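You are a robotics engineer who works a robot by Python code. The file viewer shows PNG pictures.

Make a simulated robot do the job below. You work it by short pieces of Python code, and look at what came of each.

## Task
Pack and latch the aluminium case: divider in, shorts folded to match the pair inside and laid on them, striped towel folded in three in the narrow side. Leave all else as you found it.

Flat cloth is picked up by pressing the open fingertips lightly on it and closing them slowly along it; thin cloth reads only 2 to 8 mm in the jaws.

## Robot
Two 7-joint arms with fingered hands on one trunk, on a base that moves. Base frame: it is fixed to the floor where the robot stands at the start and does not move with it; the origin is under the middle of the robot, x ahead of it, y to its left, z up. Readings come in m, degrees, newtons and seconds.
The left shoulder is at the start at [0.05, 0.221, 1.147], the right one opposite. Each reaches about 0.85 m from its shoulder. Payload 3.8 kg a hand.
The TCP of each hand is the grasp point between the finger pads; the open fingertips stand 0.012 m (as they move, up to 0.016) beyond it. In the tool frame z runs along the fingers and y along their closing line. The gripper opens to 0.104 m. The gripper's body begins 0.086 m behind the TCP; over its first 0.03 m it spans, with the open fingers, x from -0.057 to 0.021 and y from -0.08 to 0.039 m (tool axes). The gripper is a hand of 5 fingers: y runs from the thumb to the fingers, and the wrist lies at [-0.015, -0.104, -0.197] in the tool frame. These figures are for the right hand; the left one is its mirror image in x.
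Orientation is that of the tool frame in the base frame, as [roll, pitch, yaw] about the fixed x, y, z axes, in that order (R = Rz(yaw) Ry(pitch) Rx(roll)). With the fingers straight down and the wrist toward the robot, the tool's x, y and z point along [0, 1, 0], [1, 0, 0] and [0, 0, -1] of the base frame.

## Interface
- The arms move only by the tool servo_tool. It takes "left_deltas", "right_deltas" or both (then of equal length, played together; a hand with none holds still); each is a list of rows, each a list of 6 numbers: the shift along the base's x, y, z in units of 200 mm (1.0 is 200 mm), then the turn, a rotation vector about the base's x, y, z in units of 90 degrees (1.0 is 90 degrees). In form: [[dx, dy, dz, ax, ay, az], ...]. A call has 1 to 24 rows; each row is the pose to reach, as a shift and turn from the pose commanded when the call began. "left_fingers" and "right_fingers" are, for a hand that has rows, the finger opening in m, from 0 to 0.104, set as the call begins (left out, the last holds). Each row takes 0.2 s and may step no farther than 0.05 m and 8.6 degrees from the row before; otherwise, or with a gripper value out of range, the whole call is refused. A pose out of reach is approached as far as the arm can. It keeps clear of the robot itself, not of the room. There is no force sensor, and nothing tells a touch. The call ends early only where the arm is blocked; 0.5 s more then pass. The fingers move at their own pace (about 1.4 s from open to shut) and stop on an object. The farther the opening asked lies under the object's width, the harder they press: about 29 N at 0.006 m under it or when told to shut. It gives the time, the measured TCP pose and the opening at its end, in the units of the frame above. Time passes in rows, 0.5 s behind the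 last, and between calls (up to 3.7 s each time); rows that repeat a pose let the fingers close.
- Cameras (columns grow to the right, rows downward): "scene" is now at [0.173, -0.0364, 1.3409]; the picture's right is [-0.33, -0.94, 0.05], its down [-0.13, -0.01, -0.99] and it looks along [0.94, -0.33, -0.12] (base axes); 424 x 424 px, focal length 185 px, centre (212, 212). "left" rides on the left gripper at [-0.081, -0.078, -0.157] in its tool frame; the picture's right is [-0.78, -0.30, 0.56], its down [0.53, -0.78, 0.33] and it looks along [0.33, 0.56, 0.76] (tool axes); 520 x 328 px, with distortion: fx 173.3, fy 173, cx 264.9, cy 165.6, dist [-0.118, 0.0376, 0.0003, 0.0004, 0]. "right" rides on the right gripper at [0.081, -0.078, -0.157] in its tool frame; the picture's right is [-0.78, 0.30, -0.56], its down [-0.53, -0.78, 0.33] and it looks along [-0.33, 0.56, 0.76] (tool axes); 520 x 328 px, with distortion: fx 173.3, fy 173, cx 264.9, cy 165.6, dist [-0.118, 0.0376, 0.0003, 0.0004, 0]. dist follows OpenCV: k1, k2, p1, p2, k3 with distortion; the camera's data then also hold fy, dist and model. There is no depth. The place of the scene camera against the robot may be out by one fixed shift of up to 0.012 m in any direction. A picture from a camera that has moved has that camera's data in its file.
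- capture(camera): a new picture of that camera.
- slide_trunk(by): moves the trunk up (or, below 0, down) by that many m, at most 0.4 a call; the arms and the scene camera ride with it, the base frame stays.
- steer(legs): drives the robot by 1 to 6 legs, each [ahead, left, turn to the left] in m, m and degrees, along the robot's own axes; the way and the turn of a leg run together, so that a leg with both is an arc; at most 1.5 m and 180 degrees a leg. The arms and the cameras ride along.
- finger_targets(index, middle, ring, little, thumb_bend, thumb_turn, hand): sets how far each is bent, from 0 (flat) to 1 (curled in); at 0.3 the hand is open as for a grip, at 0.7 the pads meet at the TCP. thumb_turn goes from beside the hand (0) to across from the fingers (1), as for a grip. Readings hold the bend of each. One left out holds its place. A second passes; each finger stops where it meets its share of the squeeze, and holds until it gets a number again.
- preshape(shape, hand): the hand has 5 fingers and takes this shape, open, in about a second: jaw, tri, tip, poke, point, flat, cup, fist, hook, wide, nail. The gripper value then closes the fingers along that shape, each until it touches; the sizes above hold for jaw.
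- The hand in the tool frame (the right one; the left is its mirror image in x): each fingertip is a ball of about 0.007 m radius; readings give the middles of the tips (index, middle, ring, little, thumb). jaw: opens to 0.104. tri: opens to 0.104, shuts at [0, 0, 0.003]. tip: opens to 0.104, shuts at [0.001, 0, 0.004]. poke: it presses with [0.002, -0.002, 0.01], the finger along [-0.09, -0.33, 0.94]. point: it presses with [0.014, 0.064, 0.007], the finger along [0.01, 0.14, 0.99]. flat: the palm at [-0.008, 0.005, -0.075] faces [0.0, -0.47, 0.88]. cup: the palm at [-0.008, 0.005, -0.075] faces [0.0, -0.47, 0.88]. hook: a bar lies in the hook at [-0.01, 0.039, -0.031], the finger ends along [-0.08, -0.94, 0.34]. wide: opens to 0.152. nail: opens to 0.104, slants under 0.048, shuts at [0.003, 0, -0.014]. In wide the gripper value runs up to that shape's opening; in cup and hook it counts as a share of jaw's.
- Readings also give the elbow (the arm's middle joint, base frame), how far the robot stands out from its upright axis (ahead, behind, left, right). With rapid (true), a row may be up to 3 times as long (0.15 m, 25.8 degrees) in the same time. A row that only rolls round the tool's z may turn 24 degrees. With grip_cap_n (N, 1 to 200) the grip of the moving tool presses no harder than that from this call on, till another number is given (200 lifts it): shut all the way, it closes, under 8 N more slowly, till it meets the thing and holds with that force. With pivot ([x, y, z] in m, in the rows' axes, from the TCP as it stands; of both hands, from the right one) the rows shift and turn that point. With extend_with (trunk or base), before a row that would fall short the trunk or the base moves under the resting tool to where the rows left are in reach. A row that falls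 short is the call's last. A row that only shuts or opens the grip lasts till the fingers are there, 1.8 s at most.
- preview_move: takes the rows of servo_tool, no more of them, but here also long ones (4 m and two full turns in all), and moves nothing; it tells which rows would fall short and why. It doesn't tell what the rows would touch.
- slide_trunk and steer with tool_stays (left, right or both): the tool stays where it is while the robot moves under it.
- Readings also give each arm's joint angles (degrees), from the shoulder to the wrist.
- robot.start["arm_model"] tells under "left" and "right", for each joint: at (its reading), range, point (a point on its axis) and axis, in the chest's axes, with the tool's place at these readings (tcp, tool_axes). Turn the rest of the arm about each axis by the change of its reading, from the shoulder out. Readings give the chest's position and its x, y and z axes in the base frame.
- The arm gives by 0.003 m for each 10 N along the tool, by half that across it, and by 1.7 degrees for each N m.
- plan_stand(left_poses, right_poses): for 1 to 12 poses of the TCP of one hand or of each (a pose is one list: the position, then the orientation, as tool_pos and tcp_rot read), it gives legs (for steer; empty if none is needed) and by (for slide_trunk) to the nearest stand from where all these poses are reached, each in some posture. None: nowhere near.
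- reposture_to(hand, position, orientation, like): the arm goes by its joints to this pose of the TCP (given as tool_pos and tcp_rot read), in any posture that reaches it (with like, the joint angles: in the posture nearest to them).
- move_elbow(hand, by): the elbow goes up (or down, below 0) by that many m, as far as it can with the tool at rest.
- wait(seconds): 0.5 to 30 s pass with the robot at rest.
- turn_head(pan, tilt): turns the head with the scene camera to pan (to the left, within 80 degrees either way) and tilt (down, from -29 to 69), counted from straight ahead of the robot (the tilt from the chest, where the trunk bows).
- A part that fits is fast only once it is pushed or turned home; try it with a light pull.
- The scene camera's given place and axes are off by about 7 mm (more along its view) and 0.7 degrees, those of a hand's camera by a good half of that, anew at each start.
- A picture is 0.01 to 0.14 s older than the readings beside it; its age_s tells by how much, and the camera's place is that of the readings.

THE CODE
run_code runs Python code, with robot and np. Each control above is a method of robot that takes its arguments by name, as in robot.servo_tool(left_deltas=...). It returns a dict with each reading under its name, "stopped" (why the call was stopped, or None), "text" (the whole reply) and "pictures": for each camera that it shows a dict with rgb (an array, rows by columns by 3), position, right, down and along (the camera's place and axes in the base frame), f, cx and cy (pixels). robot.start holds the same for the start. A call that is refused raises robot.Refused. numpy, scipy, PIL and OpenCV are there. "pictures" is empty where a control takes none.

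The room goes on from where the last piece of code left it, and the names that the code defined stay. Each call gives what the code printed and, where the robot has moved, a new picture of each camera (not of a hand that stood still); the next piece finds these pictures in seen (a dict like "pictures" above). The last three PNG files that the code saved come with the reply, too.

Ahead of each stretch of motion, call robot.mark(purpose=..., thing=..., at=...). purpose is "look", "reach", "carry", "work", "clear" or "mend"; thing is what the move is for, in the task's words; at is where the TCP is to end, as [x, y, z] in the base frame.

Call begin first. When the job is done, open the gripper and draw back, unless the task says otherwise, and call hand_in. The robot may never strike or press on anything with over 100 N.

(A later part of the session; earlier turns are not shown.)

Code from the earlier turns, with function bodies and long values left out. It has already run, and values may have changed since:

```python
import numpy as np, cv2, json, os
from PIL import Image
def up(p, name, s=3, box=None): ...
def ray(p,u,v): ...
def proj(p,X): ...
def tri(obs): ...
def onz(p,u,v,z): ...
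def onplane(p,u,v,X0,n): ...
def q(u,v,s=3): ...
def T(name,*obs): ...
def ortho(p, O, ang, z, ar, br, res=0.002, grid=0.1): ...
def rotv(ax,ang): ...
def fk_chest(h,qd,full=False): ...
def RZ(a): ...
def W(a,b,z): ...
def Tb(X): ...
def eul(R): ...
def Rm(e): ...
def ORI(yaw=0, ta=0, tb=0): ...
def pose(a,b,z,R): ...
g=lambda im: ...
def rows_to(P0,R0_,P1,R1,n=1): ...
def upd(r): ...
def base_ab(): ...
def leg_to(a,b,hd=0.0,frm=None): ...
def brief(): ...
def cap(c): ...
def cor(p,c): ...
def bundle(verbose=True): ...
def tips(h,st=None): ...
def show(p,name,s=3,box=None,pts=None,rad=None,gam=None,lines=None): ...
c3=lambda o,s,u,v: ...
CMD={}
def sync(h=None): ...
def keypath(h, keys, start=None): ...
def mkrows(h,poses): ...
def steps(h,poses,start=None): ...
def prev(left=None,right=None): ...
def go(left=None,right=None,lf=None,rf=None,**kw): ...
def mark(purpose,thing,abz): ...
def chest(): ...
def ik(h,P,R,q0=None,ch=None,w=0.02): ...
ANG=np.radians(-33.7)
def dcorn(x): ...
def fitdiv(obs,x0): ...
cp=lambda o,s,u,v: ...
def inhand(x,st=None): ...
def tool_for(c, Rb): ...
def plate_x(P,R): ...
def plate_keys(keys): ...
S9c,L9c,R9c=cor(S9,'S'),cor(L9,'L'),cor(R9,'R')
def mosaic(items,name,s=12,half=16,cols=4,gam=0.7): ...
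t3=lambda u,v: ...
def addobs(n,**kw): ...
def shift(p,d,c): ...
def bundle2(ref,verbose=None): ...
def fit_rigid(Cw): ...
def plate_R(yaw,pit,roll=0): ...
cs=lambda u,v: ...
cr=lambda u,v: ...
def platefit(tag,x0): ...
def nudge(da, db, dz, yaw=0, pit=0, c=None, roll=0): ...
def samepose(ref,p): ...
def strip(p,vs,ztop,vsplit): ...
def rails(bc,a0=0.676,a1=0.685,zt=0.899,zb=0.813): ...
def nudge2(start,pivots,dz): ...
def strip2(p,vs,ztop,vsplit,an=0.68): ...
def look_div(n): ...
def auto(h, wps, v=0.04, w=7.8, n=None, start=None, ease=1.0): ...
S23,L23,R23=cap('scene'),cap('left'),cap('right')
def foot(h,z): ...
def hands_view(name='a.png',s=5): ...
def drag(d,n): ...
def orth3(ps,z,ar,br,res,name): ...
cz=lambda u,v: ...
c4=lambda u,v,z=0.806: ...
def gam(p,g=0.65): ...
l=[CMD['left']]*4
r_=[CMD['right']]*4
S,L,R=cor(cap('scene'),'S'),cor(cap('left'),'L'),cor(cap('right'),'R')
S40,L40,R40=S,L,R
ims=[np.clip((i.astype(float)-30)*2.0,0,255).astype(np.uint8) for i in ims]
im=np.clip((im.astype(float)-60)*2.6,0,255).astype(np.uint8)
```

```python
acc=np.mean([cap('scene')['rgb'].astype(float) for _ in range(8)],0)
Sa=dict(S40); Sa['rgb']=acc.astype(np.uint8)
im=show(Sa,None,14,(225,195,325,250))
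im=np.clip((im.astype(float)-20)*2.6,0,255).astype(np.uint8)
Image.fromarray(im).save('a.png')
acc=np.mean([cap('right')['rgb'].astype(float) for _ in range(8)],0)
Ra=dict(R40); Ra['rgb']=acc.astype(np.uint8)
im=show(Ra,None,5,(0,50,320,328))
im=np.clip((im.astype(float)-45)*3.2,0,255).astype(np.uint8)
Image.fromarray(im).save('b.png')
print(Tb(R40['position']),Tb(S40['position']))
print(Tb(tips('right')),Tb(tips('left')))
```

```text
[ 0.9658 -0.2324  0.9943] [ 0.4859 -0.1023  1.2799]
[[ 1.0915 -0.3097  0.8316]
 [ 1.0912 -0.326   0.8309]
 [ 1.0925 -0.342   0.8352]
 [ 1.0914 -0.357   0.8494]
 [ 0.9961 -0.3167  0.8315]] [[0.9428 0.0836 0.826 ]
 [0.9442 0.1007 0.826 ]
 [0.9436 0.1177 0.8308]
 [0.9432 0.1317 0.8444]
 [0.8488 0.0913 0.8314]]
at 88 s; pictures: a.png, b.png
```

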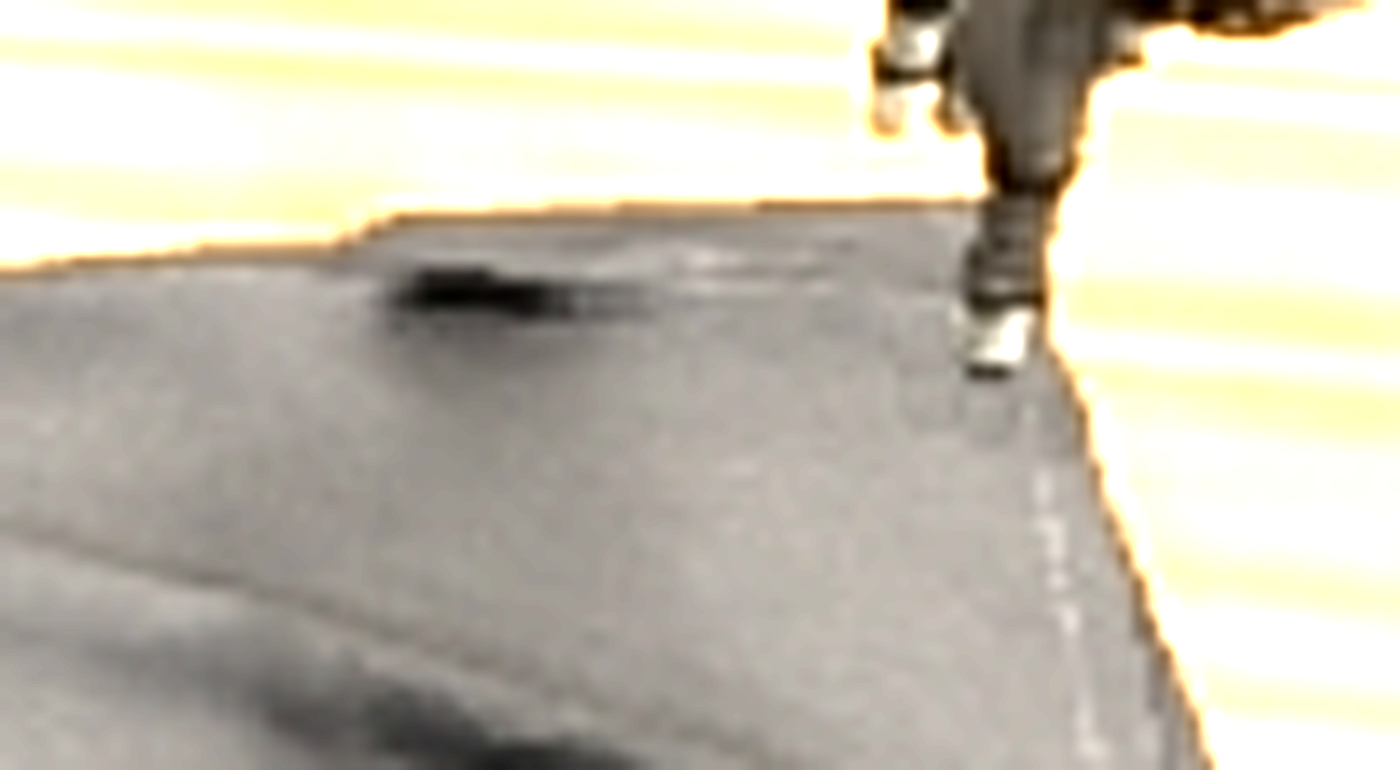

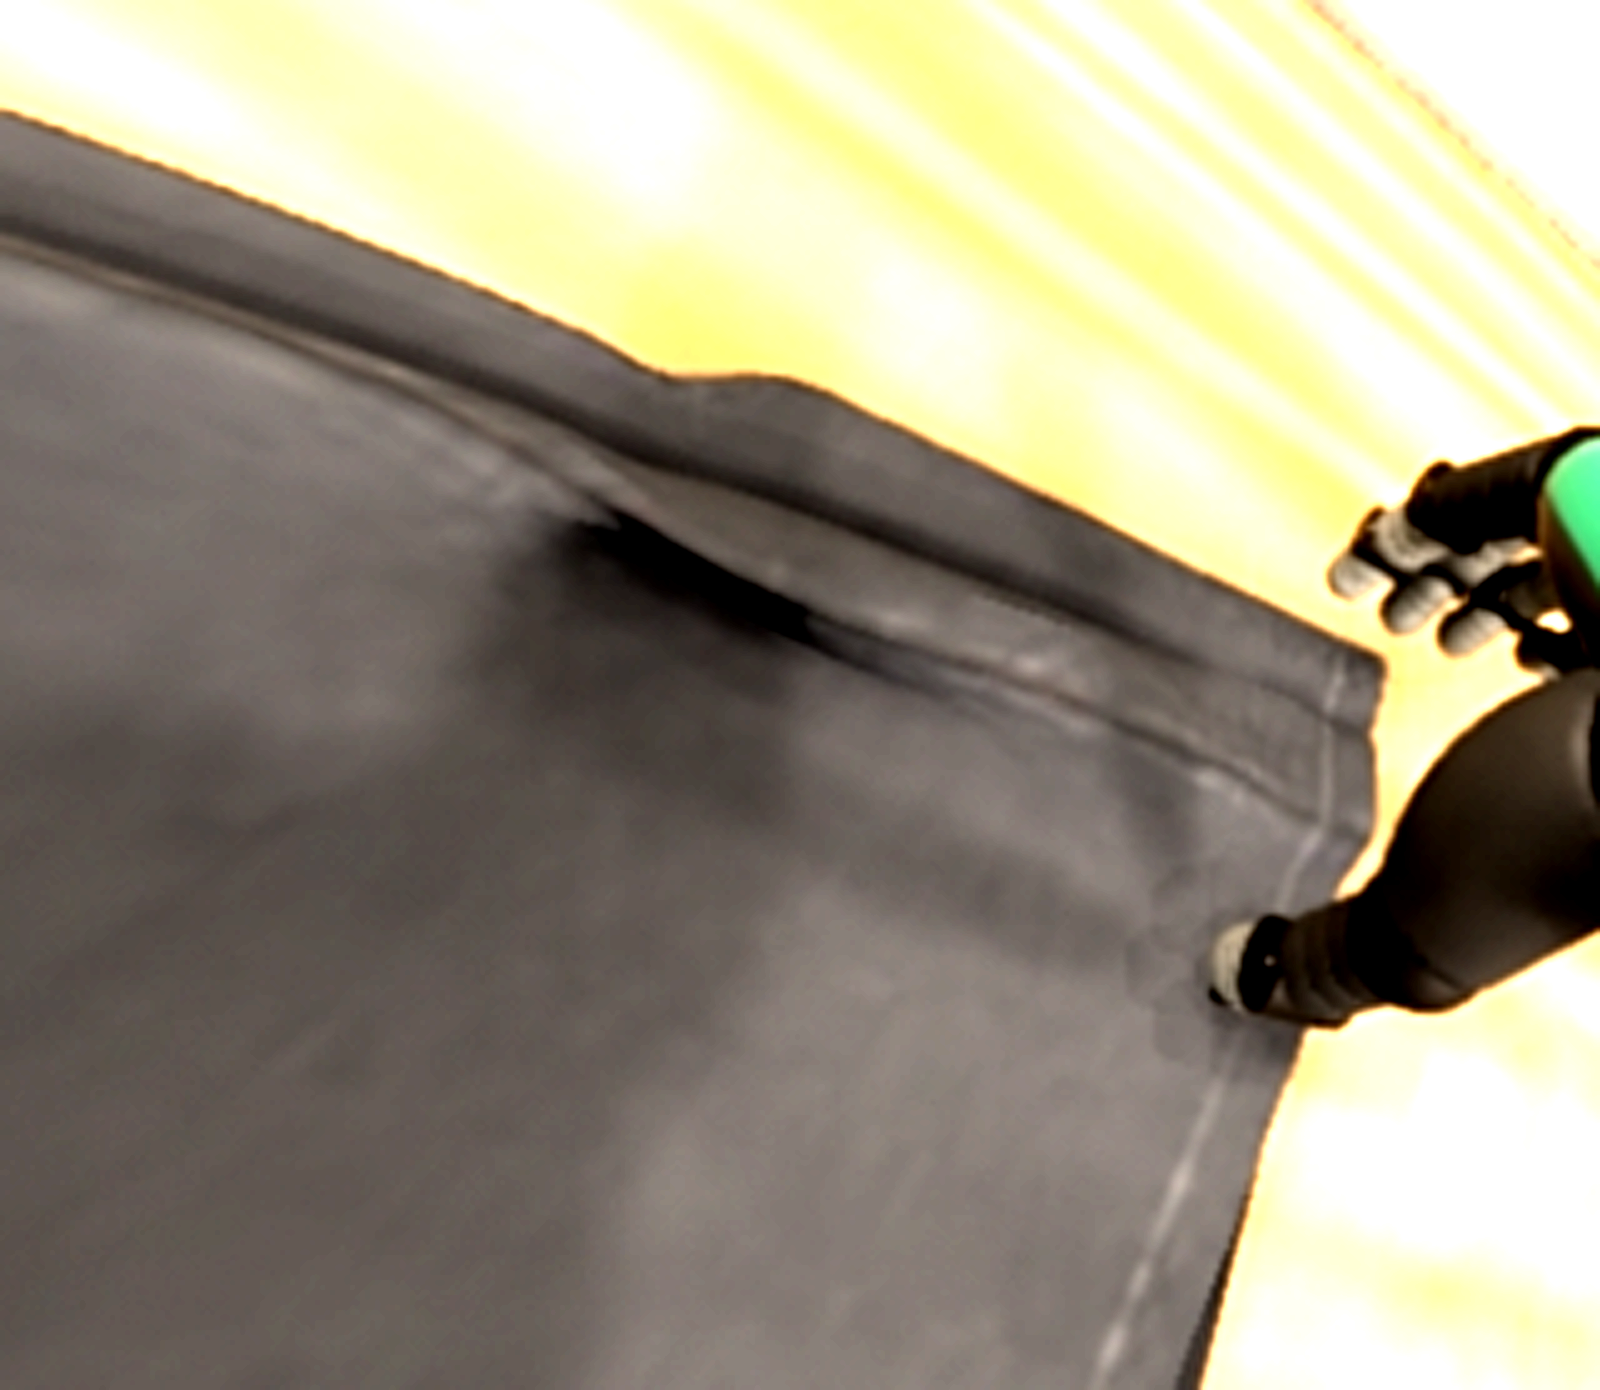

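```python
mark('clear','shorts',(0.95,0.09,0.834))
upd(robot.steer(legs=[leg_to(0.368,-0.114,0.0)])); sync(); brief()
S,L,R=cor(cap('scene'),'S'),cor(cap('left'),'L'),cor(cap('right'),'R')
def enh(im,lo=30,g=2.0): return np.clip((im.astype(float)-lo)*g,0,255).astype(np.uint8)
ims=[enh(ortho(p,(0,0),ANG,0.81,(0.72,1.14),(-0.42,0.18),0.001,0.05)) for p in (S,L,R)]
Image.fromarray(np.hstack(ims)).save('b.png')
Image.fromarray(enh(np.hstack([show(L,None,3,(160,0,460,328)),show(R,None,3,(30,0,330,328))]),35,2.2)).save('a.png')
```

```text
t 89.8 stopped None base [ 0.373 -0.113  0.   ] chest [ 0.3804 -0.1136  1.1515] trunk [-0.224, 0.232]
left [0.9509 0.0893 0.8347] y [ 0.999  0.002 -0.049] z [-0.049 -0.    -0.999] open 0.0814 q [54.0, 45.5, -51.2, 98.6, 38.8, -72.1, 43.1] elb [0.59 0.3  1.01]
right [ 1.1009 -0.315   0.8371] y [ 1.    -0.     0.003] z [ 0.003  0.002 -1.   ] open 0.0817 q [82.9, 25.9, -80.8, 50.6, -120.8, 50.1, -148.0] elb [ 0.69 -0.44  1.08]
at 90 s; pictures: scene, right, left, b.png, a.png
```

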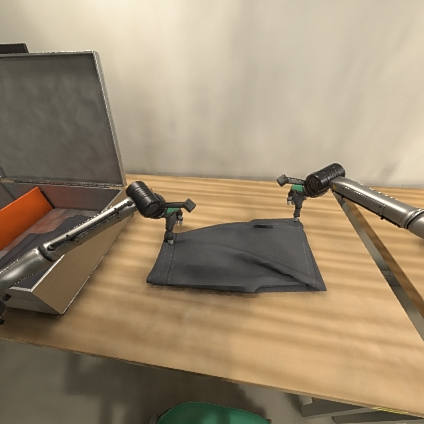

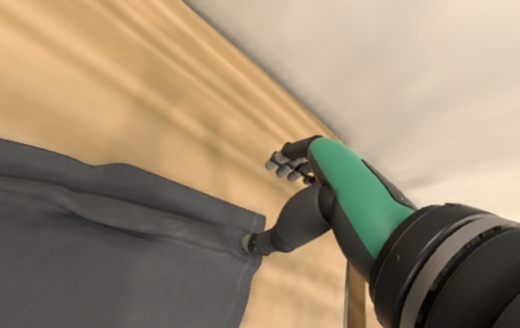

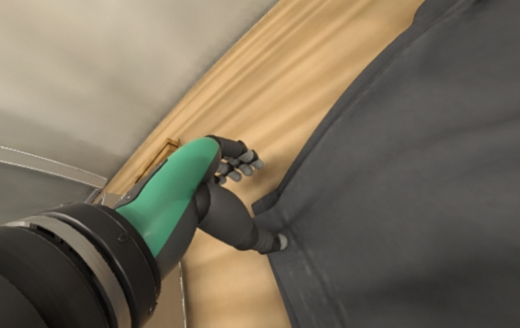

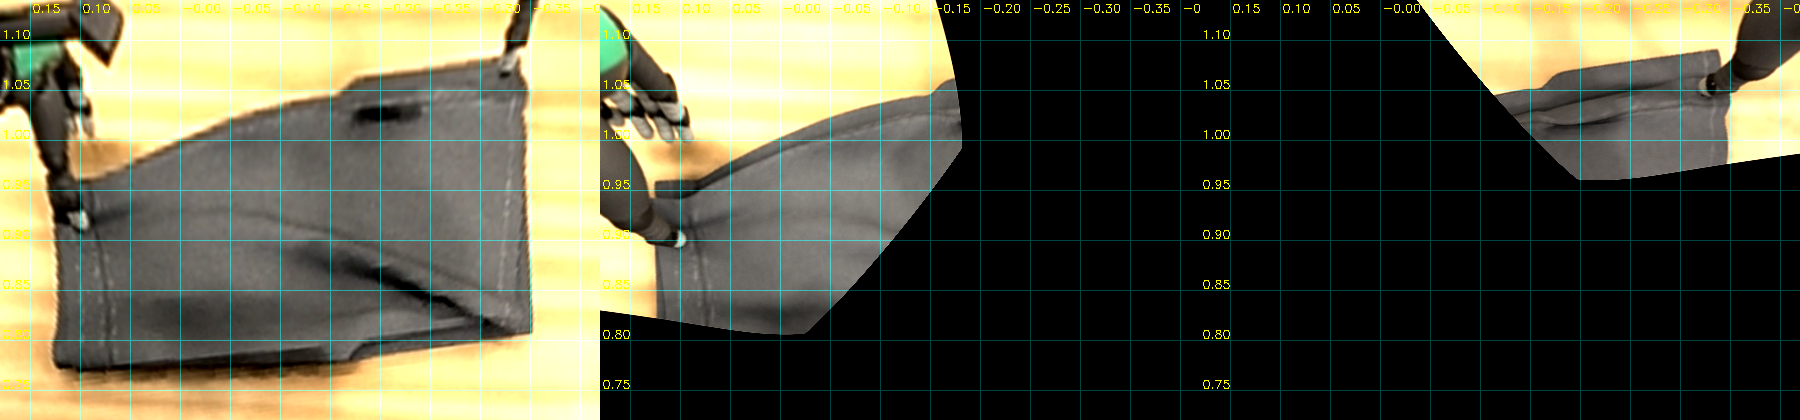

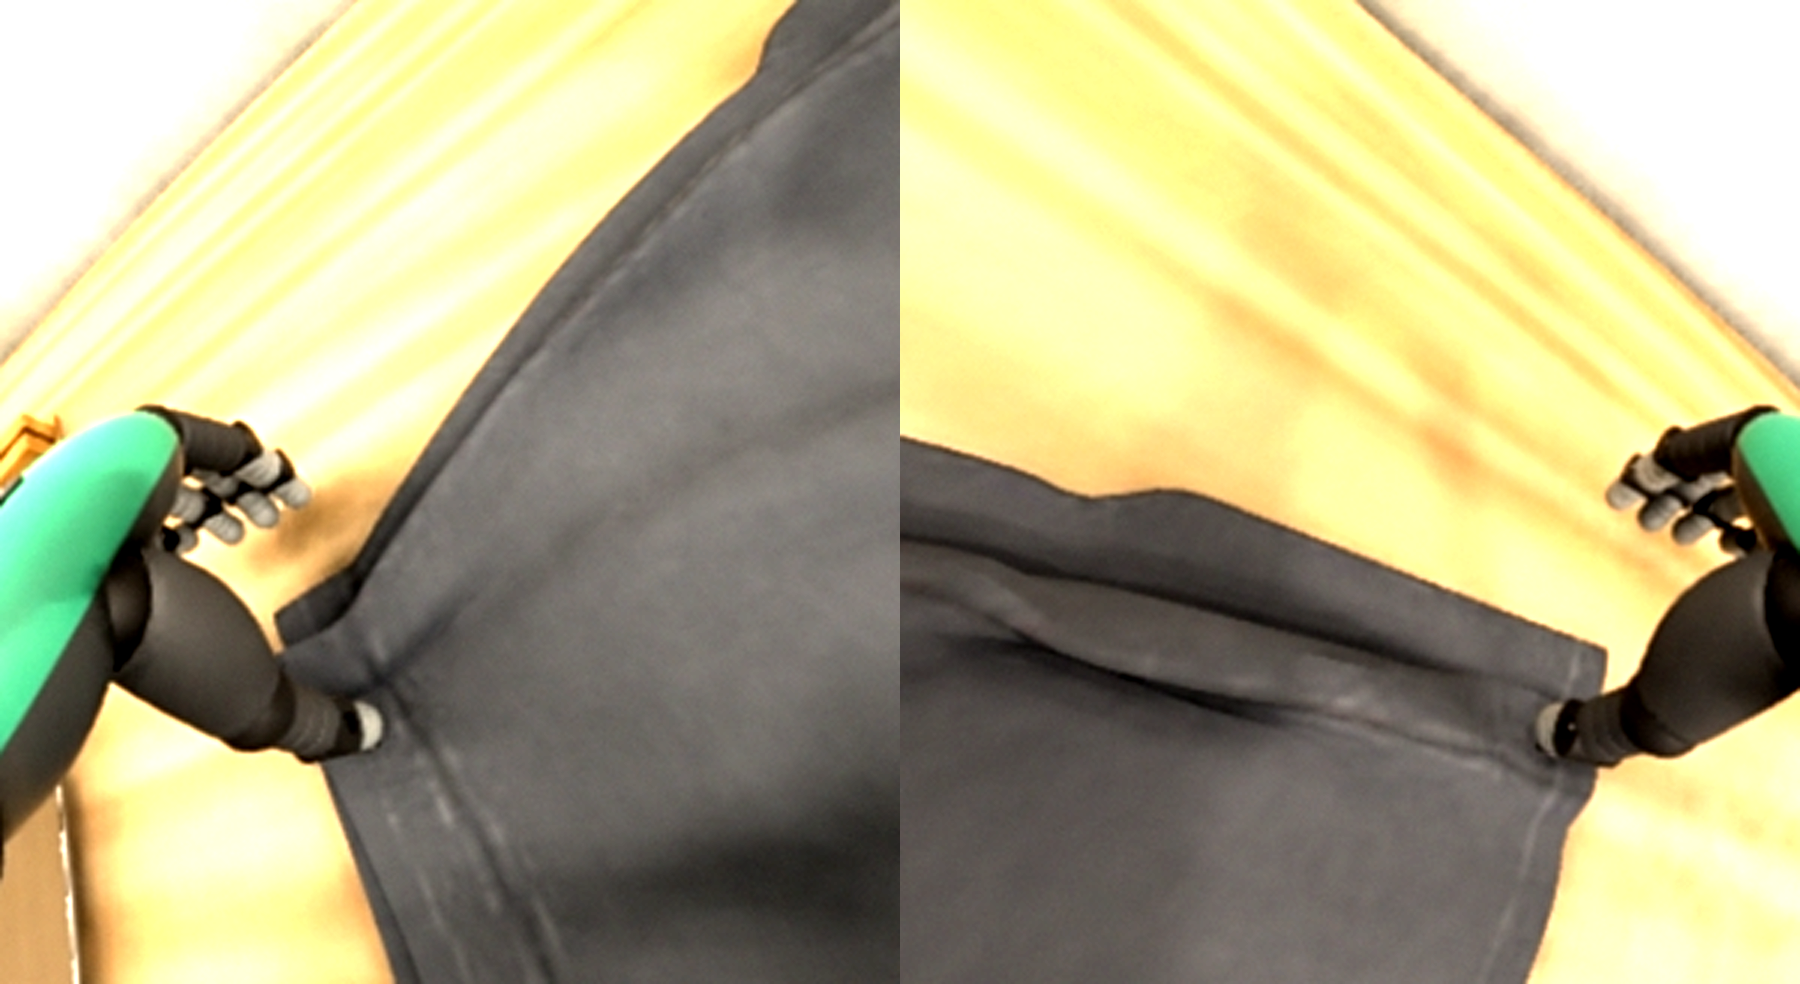

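```python
RLp=ORI(0,0,0); RRp=ORI(0,0,4)
l=auto('left',[((0.93,0.065,0.868),None),((0.84,-0.07,0.875),None),((0.80,-0.122,0.85),RLp)],n=9)
r_=auto('right',[((1.09,-0.295,0.868),None),((1.03,-0.17,0.872),None),((1.004,-0.122,0.845),RRp)],n=9)
prev(l,r_);
```

```text
left steps (np.float64(0.0351), np.float64(1.58))
right steps (np.float64(0.03), np.float64(2.35))
every row is in reach
at 90 s; pictures: scene
```

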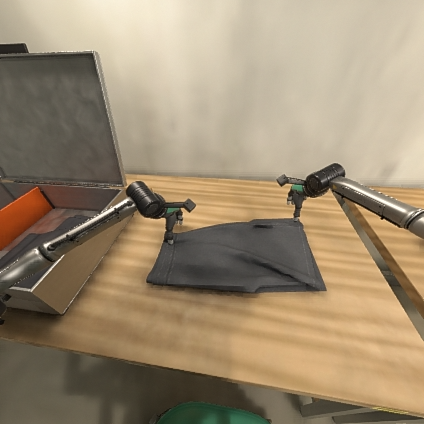

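```python
mark('reach','shorts',(1.004,-0.122,0.815))
r=go(l,r_,lf=0.054,rf=0.056)
brief()
S,L,R=cor(cap('scene'),'S'),cor(cap('left'),'L'),cor(cap('right'),'R')
S41,L41,R41=S,L,R
Image.fromarray(np.hstack([show(L,None,4,(150,80,380,328),pts=foot('left',0.808),gam=0.75),show(R,None,4,(130,80,360,328),pts=foot('right',0.808),gam=0.75)])).save('a.png')
ims=[enh(ortho(p,(0,0),ANG,0.808,(0.70,1.12),(-0.38,0.18),0.001,0.05),20,1.6) for p in (S,L,R)]
Image.fromarray(np.hstack(ims)).save('b.png')
show(S,'s.png',3)
print(Tb(tips('left')),Tb(tips('right')))
```

```text
left err mm [ 0.7  0.8 -0.6] deg [ 0.1  0.4 -0.3] open 0.0542
right err mm [ 0.5  1.6 -1.9] deg [-0.1  0.  -0.1] open 0.056
t 92.0 stopped None base [ 0.373 -0.113  0.   ] chest [ 0.3829 -0.1131  1.1509] trunk [-0.224, 0.232]
left [ 0.8007 -0.1212  0.8494] y [ 1.    -0.005 -0.007] z [-0.007  0.002 -1.   ] open 0.0542 q [53.0, 24.3, -67.4, 120.0, 17.0, -100.1, 71.5] elb [0.63 0.2  0.96]
right [ 1.0045 -0.1204  0.8431] y [ 0.998 -0.002 -0.07 ] z [-0.07  -0.002 -0.998] open 0.056 q [84.3, 15.6, -86.0, 70.7, -131.4, 68.3, -118.3] elb [ 0.7  -0.39  1.08]
[[ 0.8345 -0.1278  0.8456]
 [ 0.8344 -0.1107  0.8448]
 [ 0.8363 -0.0938  0.849 ]
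 [ 0.8368 -0.0788  0.8612]
 [ 0.7654 -0.1208  0.8461]] [[ 1.039  -0.1145  0.8363]
 [ 1.0391 -0.131   0.8367]
 [ 1.0403 -0.1485  0.841 ]
 [ 1.0426 -0.1623  0.8527]
 [ 0.9688 -0.121   0.8431]]
at 92 s; pictures: scene, right, left, a.png, b.png, s.png
```

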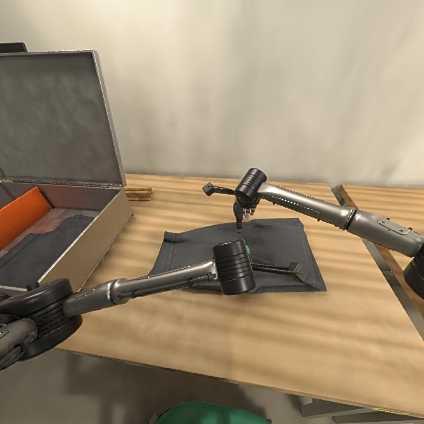

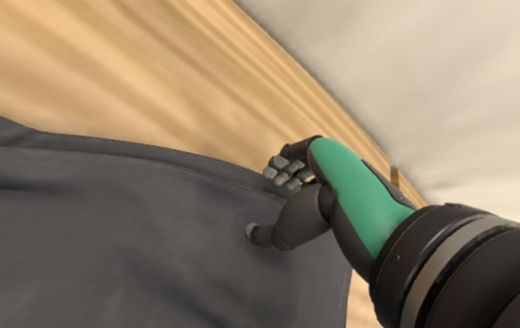

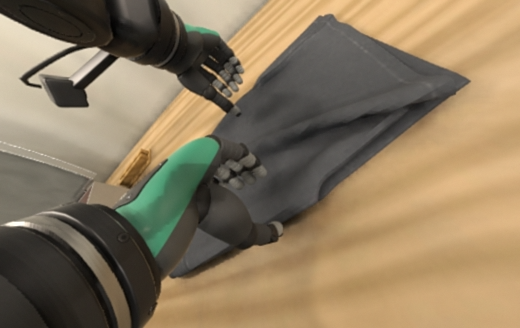

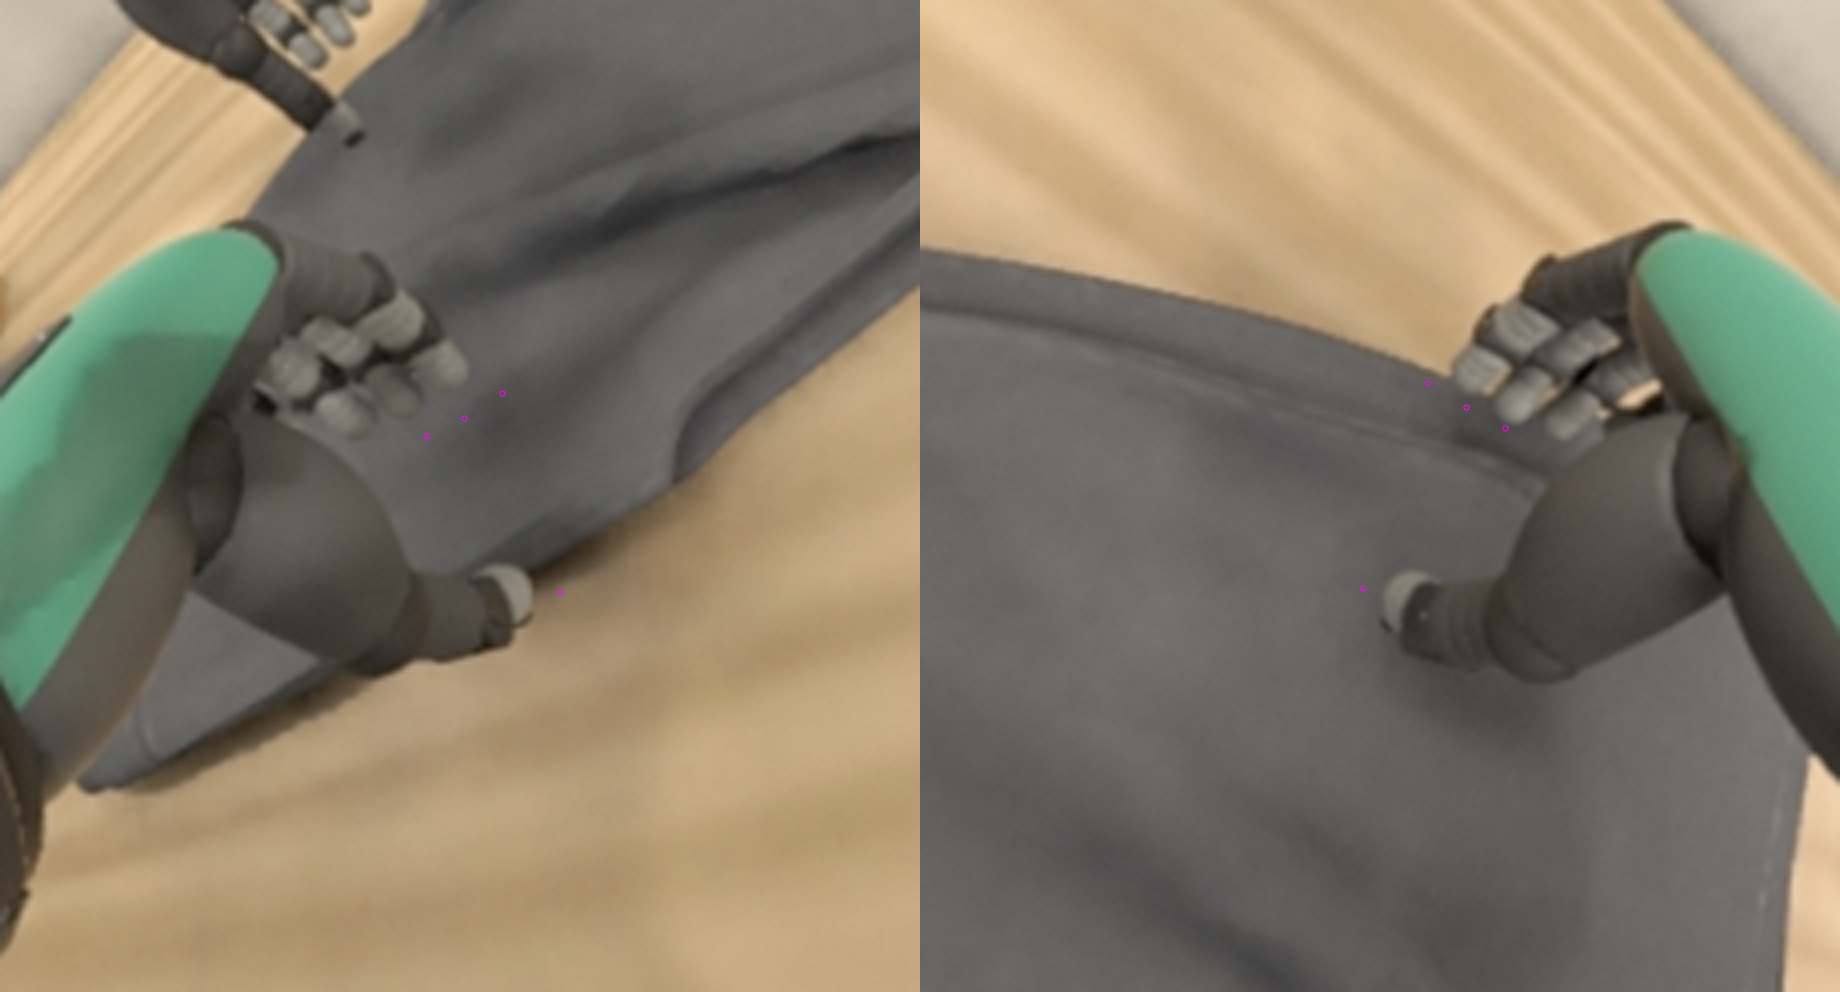

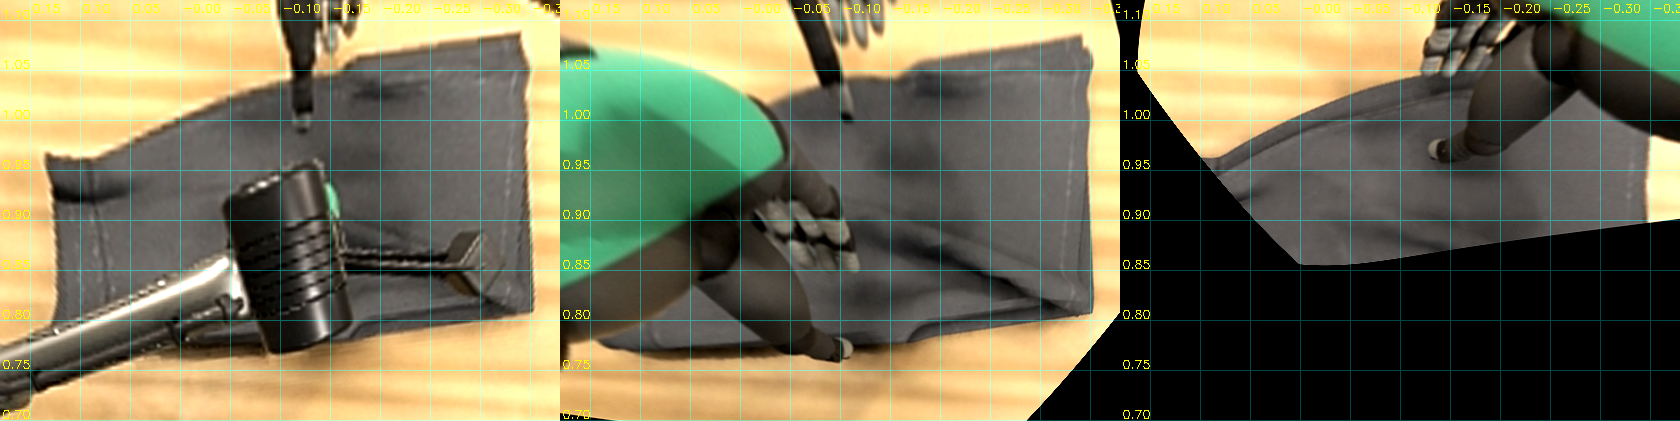

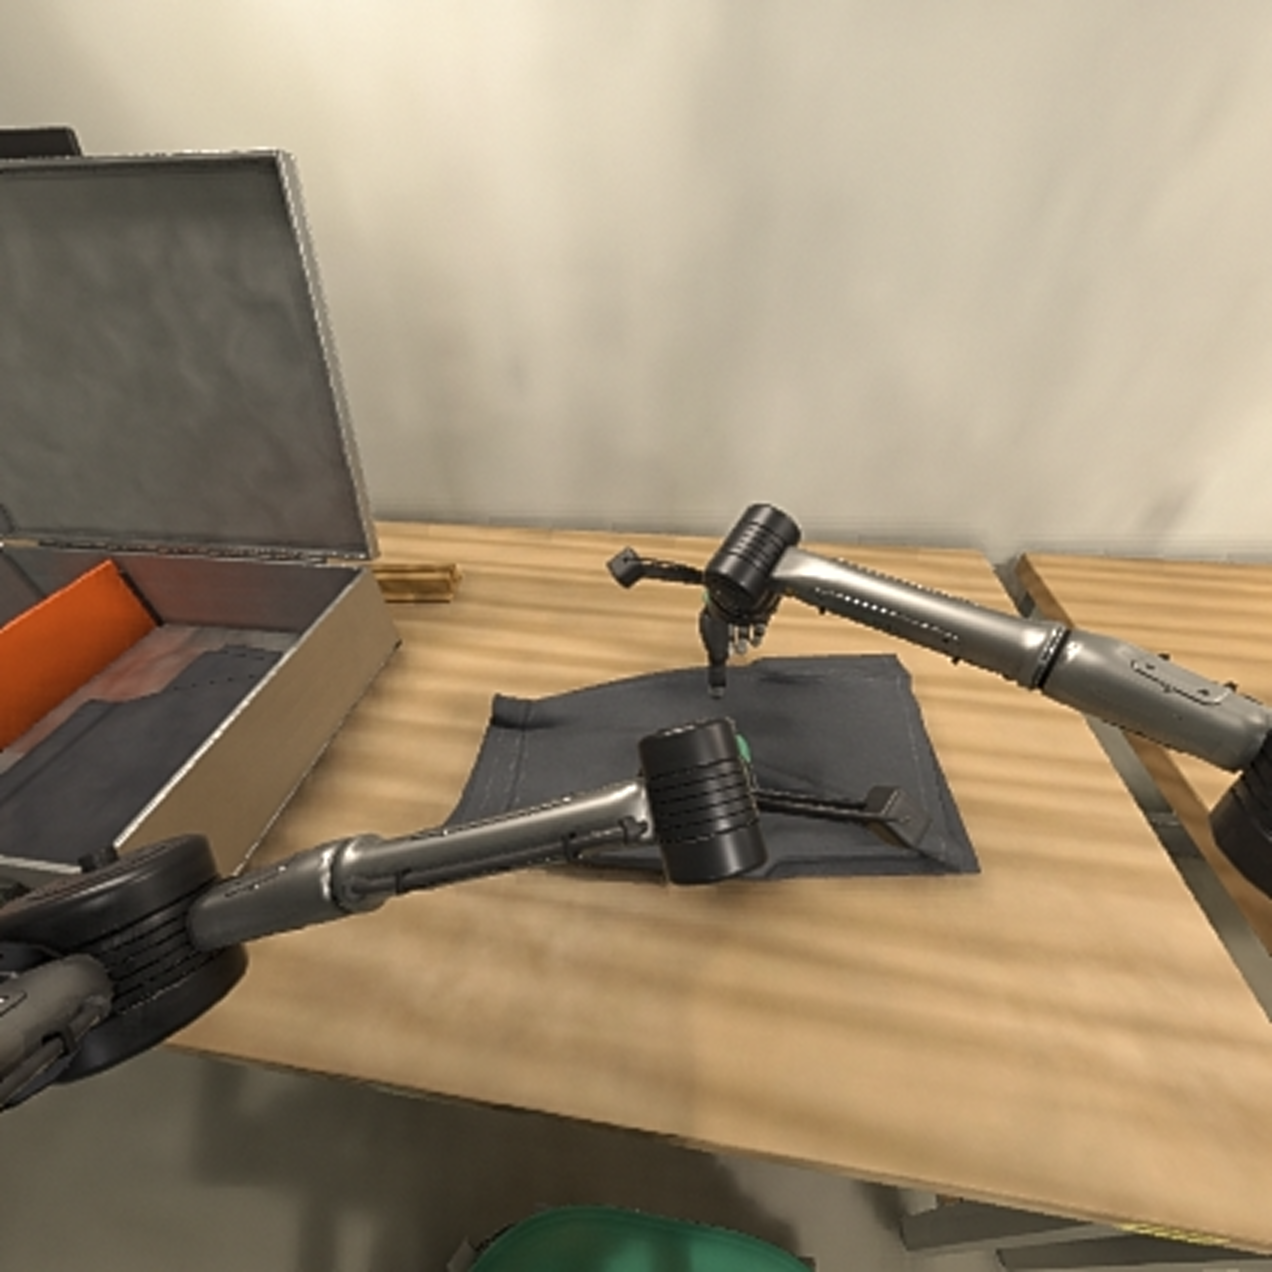

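```python
acc=np.mean([cap('scene')['rgb'].astype(float) for _ in range(6)],0)
Sa=dict(S41); Sa['rgb']=acc.astype(np.uint8)
Image.fromarray(enh(show(Sa,None,9,(0,180,130,300)),25,2.4)).save('a.png')
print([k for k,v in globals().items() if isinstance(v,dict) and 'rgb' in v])
for k,v in list(globals().items()):
    if isinstance(v,dict) and 'rgb' in v: 
        P=Tb(np.array(v['position']))
        if 0.25<P[1]<1.1: print(k,np.round(P,2),np.round(Tb(np.array(v['along'])),2))
```

```text
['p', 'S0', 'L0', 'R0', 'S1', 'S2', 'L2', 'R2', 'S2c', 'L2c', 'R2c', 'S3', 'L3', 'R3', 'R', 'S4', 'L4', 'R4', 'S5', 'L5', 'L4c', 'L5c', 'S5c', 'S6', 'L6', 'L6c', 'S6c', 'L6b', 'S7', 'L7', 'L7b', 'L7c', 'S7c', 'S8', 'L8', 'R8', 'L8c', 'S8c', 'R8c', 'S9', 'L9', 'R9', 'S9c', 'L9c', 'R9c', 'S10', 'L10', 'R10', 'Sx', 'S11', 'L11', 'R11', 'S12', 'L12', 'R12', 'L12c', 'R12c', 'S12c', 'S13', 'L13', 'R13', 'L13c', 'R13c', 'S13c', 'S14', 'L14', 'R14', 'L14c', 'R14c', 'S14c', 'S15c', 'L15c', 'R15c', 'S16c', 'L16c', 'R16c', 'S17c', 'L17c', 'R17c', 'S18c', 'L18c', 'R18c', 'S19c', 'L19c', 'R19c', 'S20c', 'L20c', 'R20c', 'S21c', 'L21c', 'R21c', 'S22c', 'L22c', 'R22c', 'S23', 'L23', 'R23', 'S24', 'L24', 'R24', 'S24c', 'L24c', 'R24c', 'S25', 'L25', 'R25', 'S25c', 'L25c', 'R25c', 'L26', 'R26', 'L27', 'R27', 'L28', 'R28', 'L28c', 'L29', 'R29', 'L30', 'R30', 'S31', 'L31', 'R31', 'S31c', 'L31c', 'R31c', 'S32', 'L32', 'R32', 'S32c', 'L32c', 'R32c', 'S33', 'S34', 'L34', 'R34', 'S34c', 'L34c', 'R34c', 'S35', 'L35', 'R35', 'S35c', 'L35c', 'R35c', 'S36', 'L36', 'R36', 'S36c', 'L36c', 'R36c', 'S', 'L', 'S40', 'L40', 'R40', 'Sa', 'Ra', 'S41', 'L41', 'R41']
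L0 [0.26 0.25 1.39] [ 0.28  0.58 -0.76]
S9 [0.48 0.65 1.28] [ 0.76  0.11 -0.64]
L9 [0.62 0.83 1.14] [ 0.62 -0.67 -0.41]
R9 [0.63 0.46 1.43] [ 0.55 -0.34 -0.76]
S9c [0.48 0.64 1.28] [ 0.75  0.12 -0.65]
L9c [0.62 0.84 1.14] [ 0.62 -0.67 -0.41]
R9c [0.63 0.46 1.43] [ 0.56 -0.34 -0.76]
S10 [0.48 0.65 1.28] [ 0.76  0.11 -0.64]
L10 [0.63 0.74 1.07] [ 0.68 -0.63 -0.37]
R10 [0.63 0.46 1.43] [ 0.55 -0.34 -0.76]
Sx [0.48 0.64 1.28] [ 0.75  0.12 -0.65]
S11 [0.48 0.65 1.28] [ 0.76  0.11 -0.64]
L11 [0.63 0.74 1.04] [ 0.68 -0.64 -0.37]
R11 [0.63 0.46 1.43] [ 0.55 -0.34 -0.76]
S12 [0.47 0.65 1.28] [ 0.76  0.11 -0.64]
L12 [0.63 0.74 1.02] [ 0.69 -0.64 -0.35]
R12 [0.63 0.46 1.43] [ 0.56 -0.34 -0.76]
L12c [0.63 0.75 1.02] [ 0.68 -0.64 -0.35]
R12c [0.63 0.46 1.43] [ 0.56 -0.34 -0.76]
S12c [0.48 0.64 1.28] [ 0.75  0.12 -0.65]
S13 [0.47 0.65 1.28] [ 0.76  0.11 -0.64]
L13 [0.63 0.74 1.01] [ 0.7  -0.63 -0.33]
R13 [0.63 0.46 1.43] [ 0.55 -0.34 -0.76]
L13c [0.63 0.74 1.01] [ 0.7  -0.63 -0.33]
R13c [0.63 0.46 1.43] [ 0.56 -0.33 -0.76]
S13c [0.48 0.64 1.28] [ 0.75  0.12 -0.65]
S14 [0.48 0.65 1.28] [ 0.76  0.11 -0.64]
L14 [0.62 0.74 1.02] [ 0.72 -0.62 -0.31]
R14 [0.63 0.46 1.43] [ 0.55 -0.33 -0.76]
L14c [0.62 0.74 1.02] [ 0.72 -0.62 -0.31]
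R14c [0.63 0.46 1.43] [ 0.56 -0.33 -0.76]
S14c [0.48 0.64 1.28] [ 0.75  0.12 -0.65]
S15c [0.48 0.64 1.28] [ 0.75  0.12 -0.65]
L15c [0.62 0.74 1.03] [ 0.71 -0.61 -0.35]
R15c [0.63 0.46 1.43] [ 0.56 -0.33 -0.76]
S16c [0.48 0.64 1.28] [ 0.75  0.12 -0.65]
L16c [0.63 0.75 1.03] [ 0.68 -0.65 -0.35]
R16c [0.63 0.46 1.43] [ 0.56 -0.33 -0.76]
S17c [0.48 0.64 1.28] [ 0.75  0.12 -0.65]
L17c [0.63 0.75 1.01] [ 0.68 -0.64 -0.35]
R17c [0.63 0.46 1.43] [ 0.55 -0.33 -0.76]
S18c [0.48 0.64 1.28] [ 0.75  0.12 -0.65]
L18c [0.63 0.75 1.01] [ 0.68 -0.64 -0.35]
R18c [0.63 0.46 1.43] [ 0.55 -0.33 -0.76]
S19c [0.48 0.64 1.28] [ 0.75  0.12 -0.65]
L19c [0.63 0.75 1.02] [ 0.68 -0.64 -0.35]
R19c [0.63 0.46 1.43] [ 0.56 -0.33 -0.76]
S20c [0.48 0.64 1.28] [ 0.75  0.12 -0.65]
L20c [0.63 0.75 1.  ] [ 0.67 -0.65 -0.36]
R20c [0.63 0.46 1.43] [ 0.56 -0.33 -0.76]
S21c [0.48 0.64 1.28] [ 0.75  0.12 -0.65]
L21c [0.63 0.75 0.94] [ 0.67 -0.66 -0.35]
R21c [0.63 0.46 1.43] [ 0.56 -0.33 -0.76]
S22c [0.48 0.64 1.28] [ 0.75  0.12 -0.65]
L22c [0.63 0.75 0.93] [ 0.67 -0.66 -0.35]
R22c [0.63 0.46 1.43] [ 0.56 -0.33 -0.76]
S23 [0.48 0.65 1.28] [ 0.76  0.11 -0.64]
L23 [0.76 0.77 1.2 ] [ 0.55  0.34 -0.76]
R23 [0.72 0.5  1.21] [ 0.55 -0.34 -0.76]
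at 92 s; pictures: a.png
```

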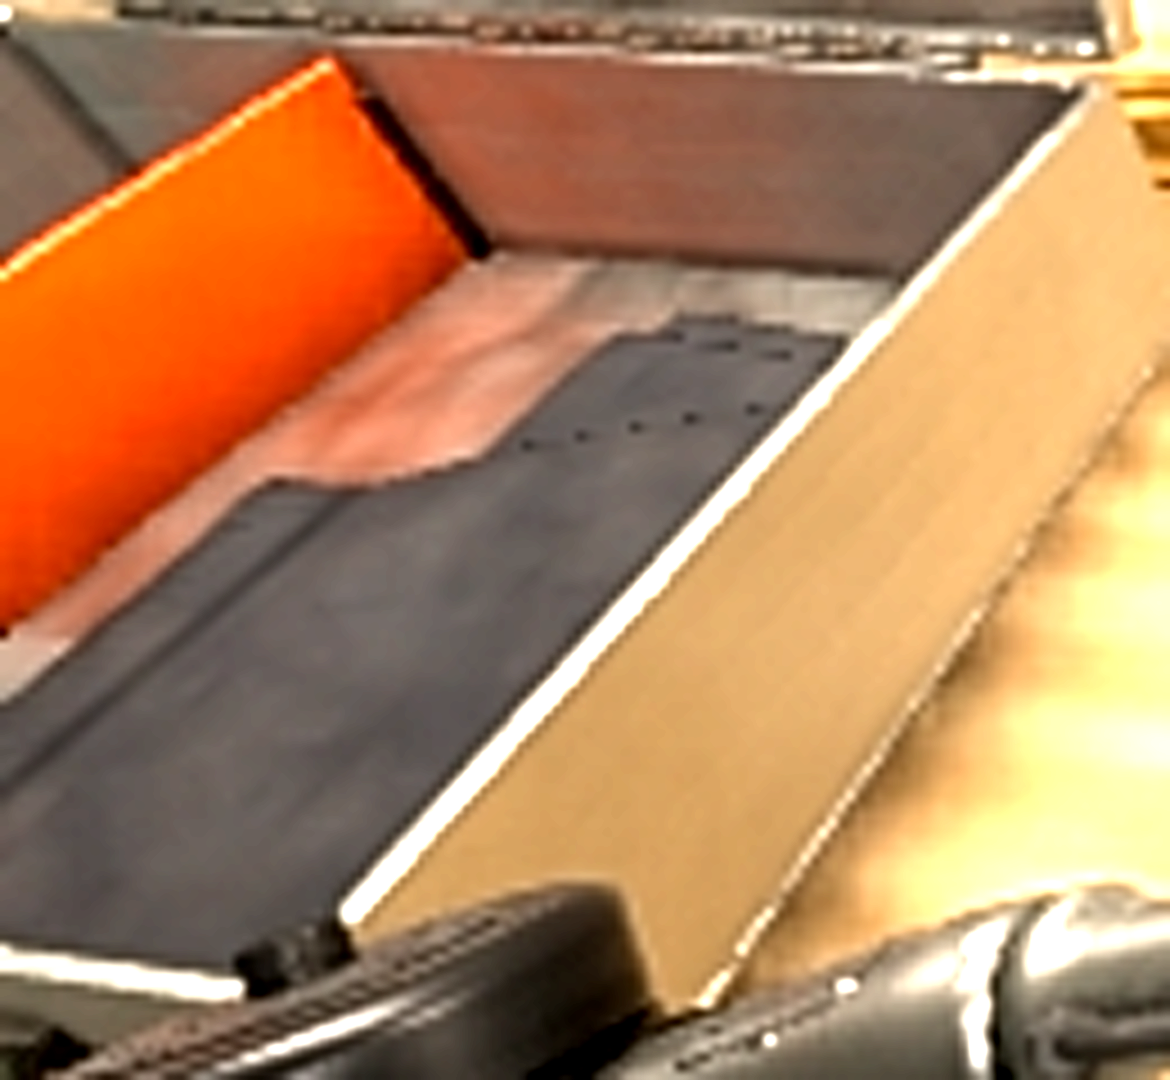

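```python
ims=[enh(ortho(p,(0,0),ANG,0.822,(0.66,1.07),(0.28,0.68),0.0007,0.05),20,1.8) for p in (cor(R23,'R'),cor(S23,'S'),R9c)]
Image.fromarray(np.hstack(ims)).save('b.png')
Image.fromarray(enh(show(cor(R23,'R'),None,3),15,1.5)).save('a.png')
```

```text
at 92 s; pictures: b.png, a.png
```

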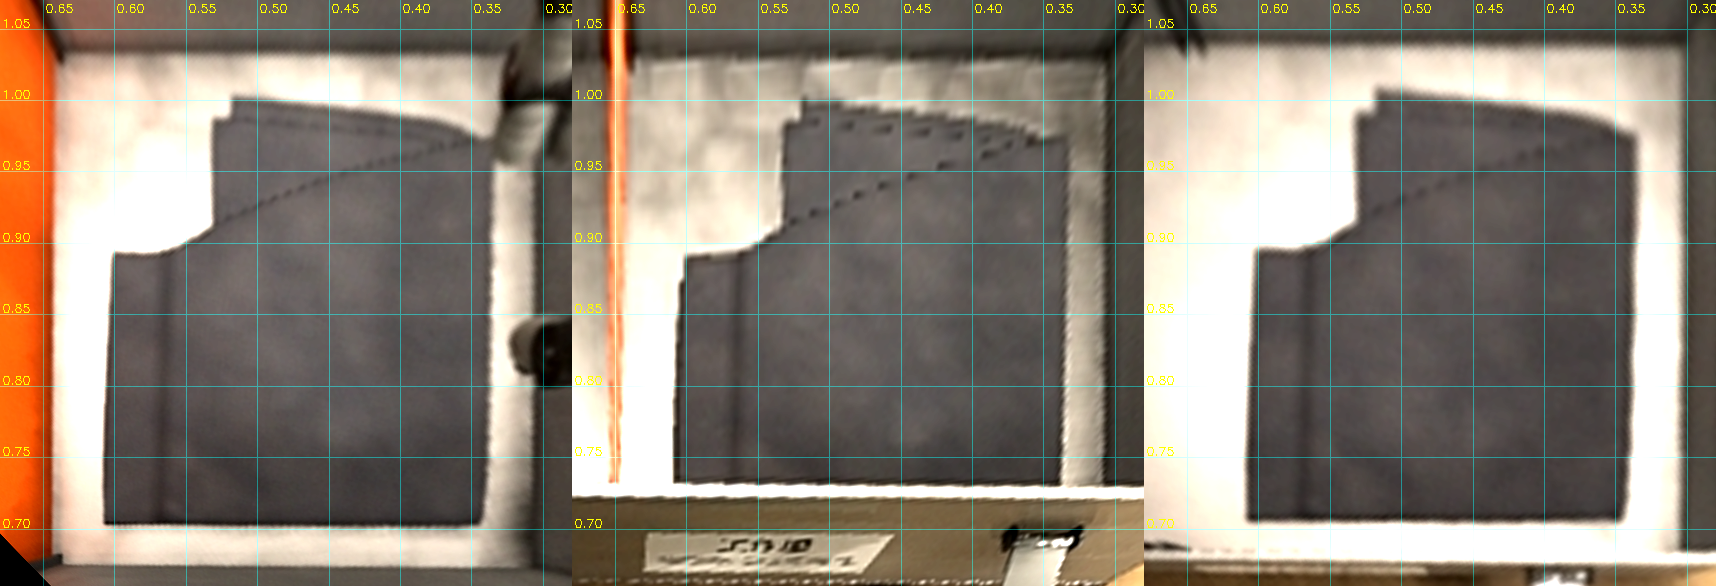

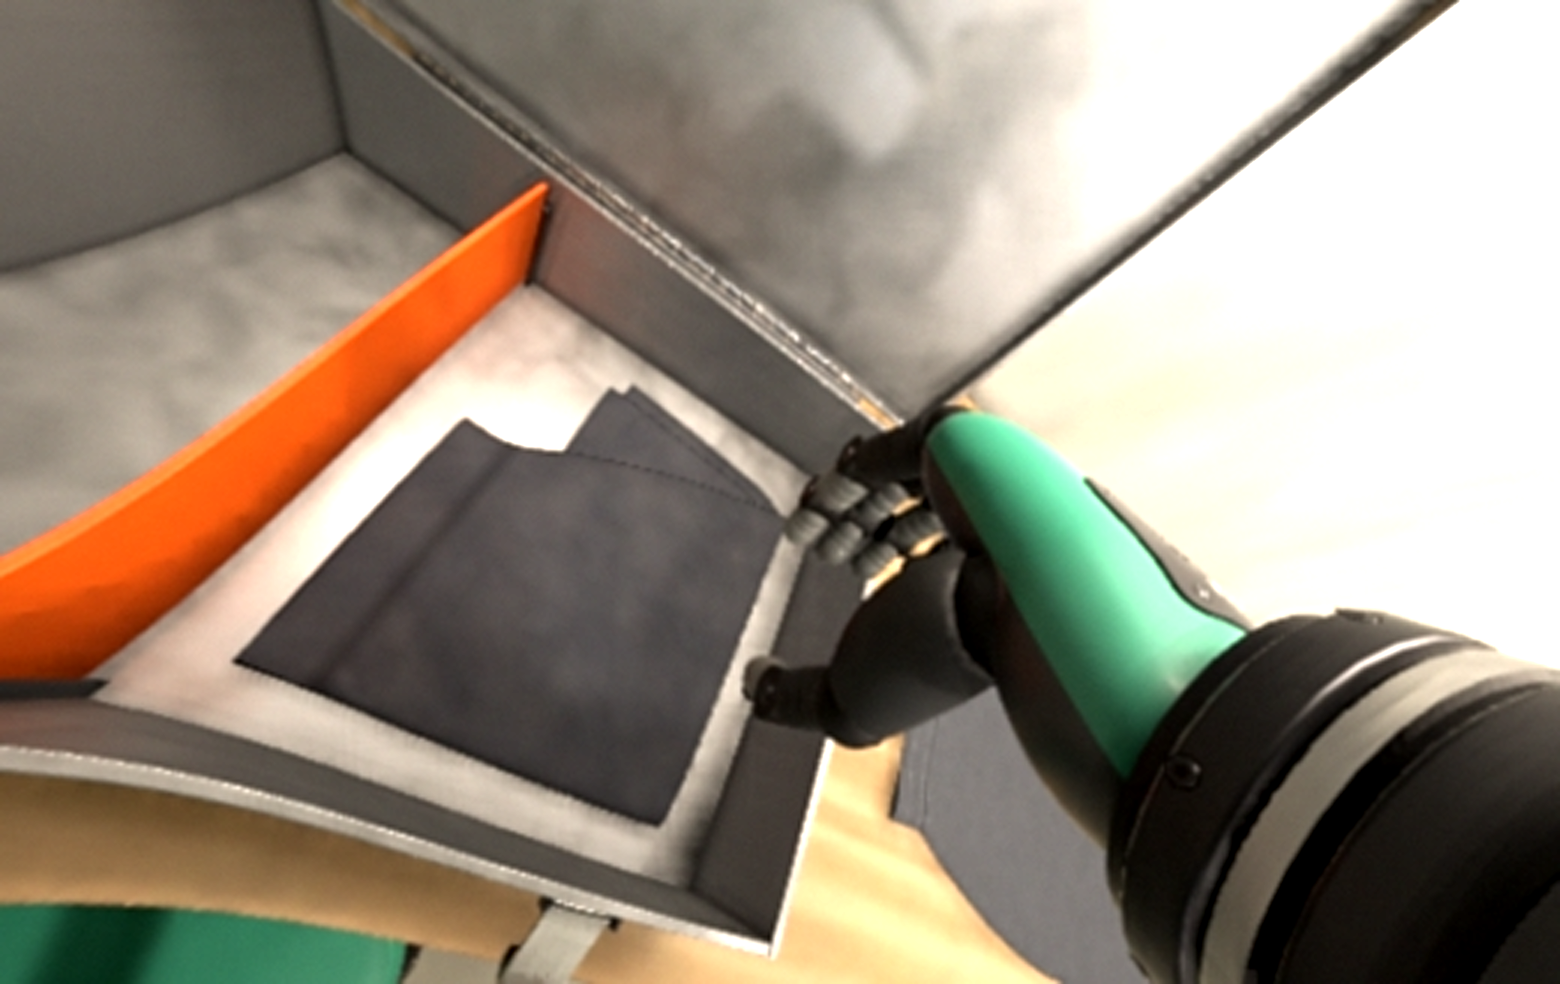

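```python
l=keypath('left',[(2,(0.796,-0.131,0.826),None),(5,(0.796,-0.132,0.8135),None)])
r_=keypath('right',[(2,(1.004,-0.128,0.826),None),(5,(1.004,-0.129,0.8135),None)])
r=go(l,r_)
print(Tb(tips('left')),Tb(tips('right')))
hands_view();
```

```text
left err mm [1.4 0.6 1.2] deg [-0.1 -0.3 -0.1] open 0.0542
right err mm [1.  0.1 1.7] deg [-0.1 -0.5  0. ] open 0.0558
[[ 0.8313 -0.1378  0.8113]
 [ 0.8311 -0.1207  0.8105]
 [ 0.8329 -0.1038  0.8146]
 [ 0.8332 -0.0888  0.8268]
 [ 0.7621 -0.1311  0.811 ]] [[ 1.0396 -0.1229  0.8087]
 [ 1.039  -0.1389  0.8092]
 [ 1.0409 -0.1569  0.8135]
 [ 1.0431 -0.1708  0.8252]
 [ 0.9693 -0.1296  0.8149]]
at 93 s; pictures: scene, right, left, a.png
```

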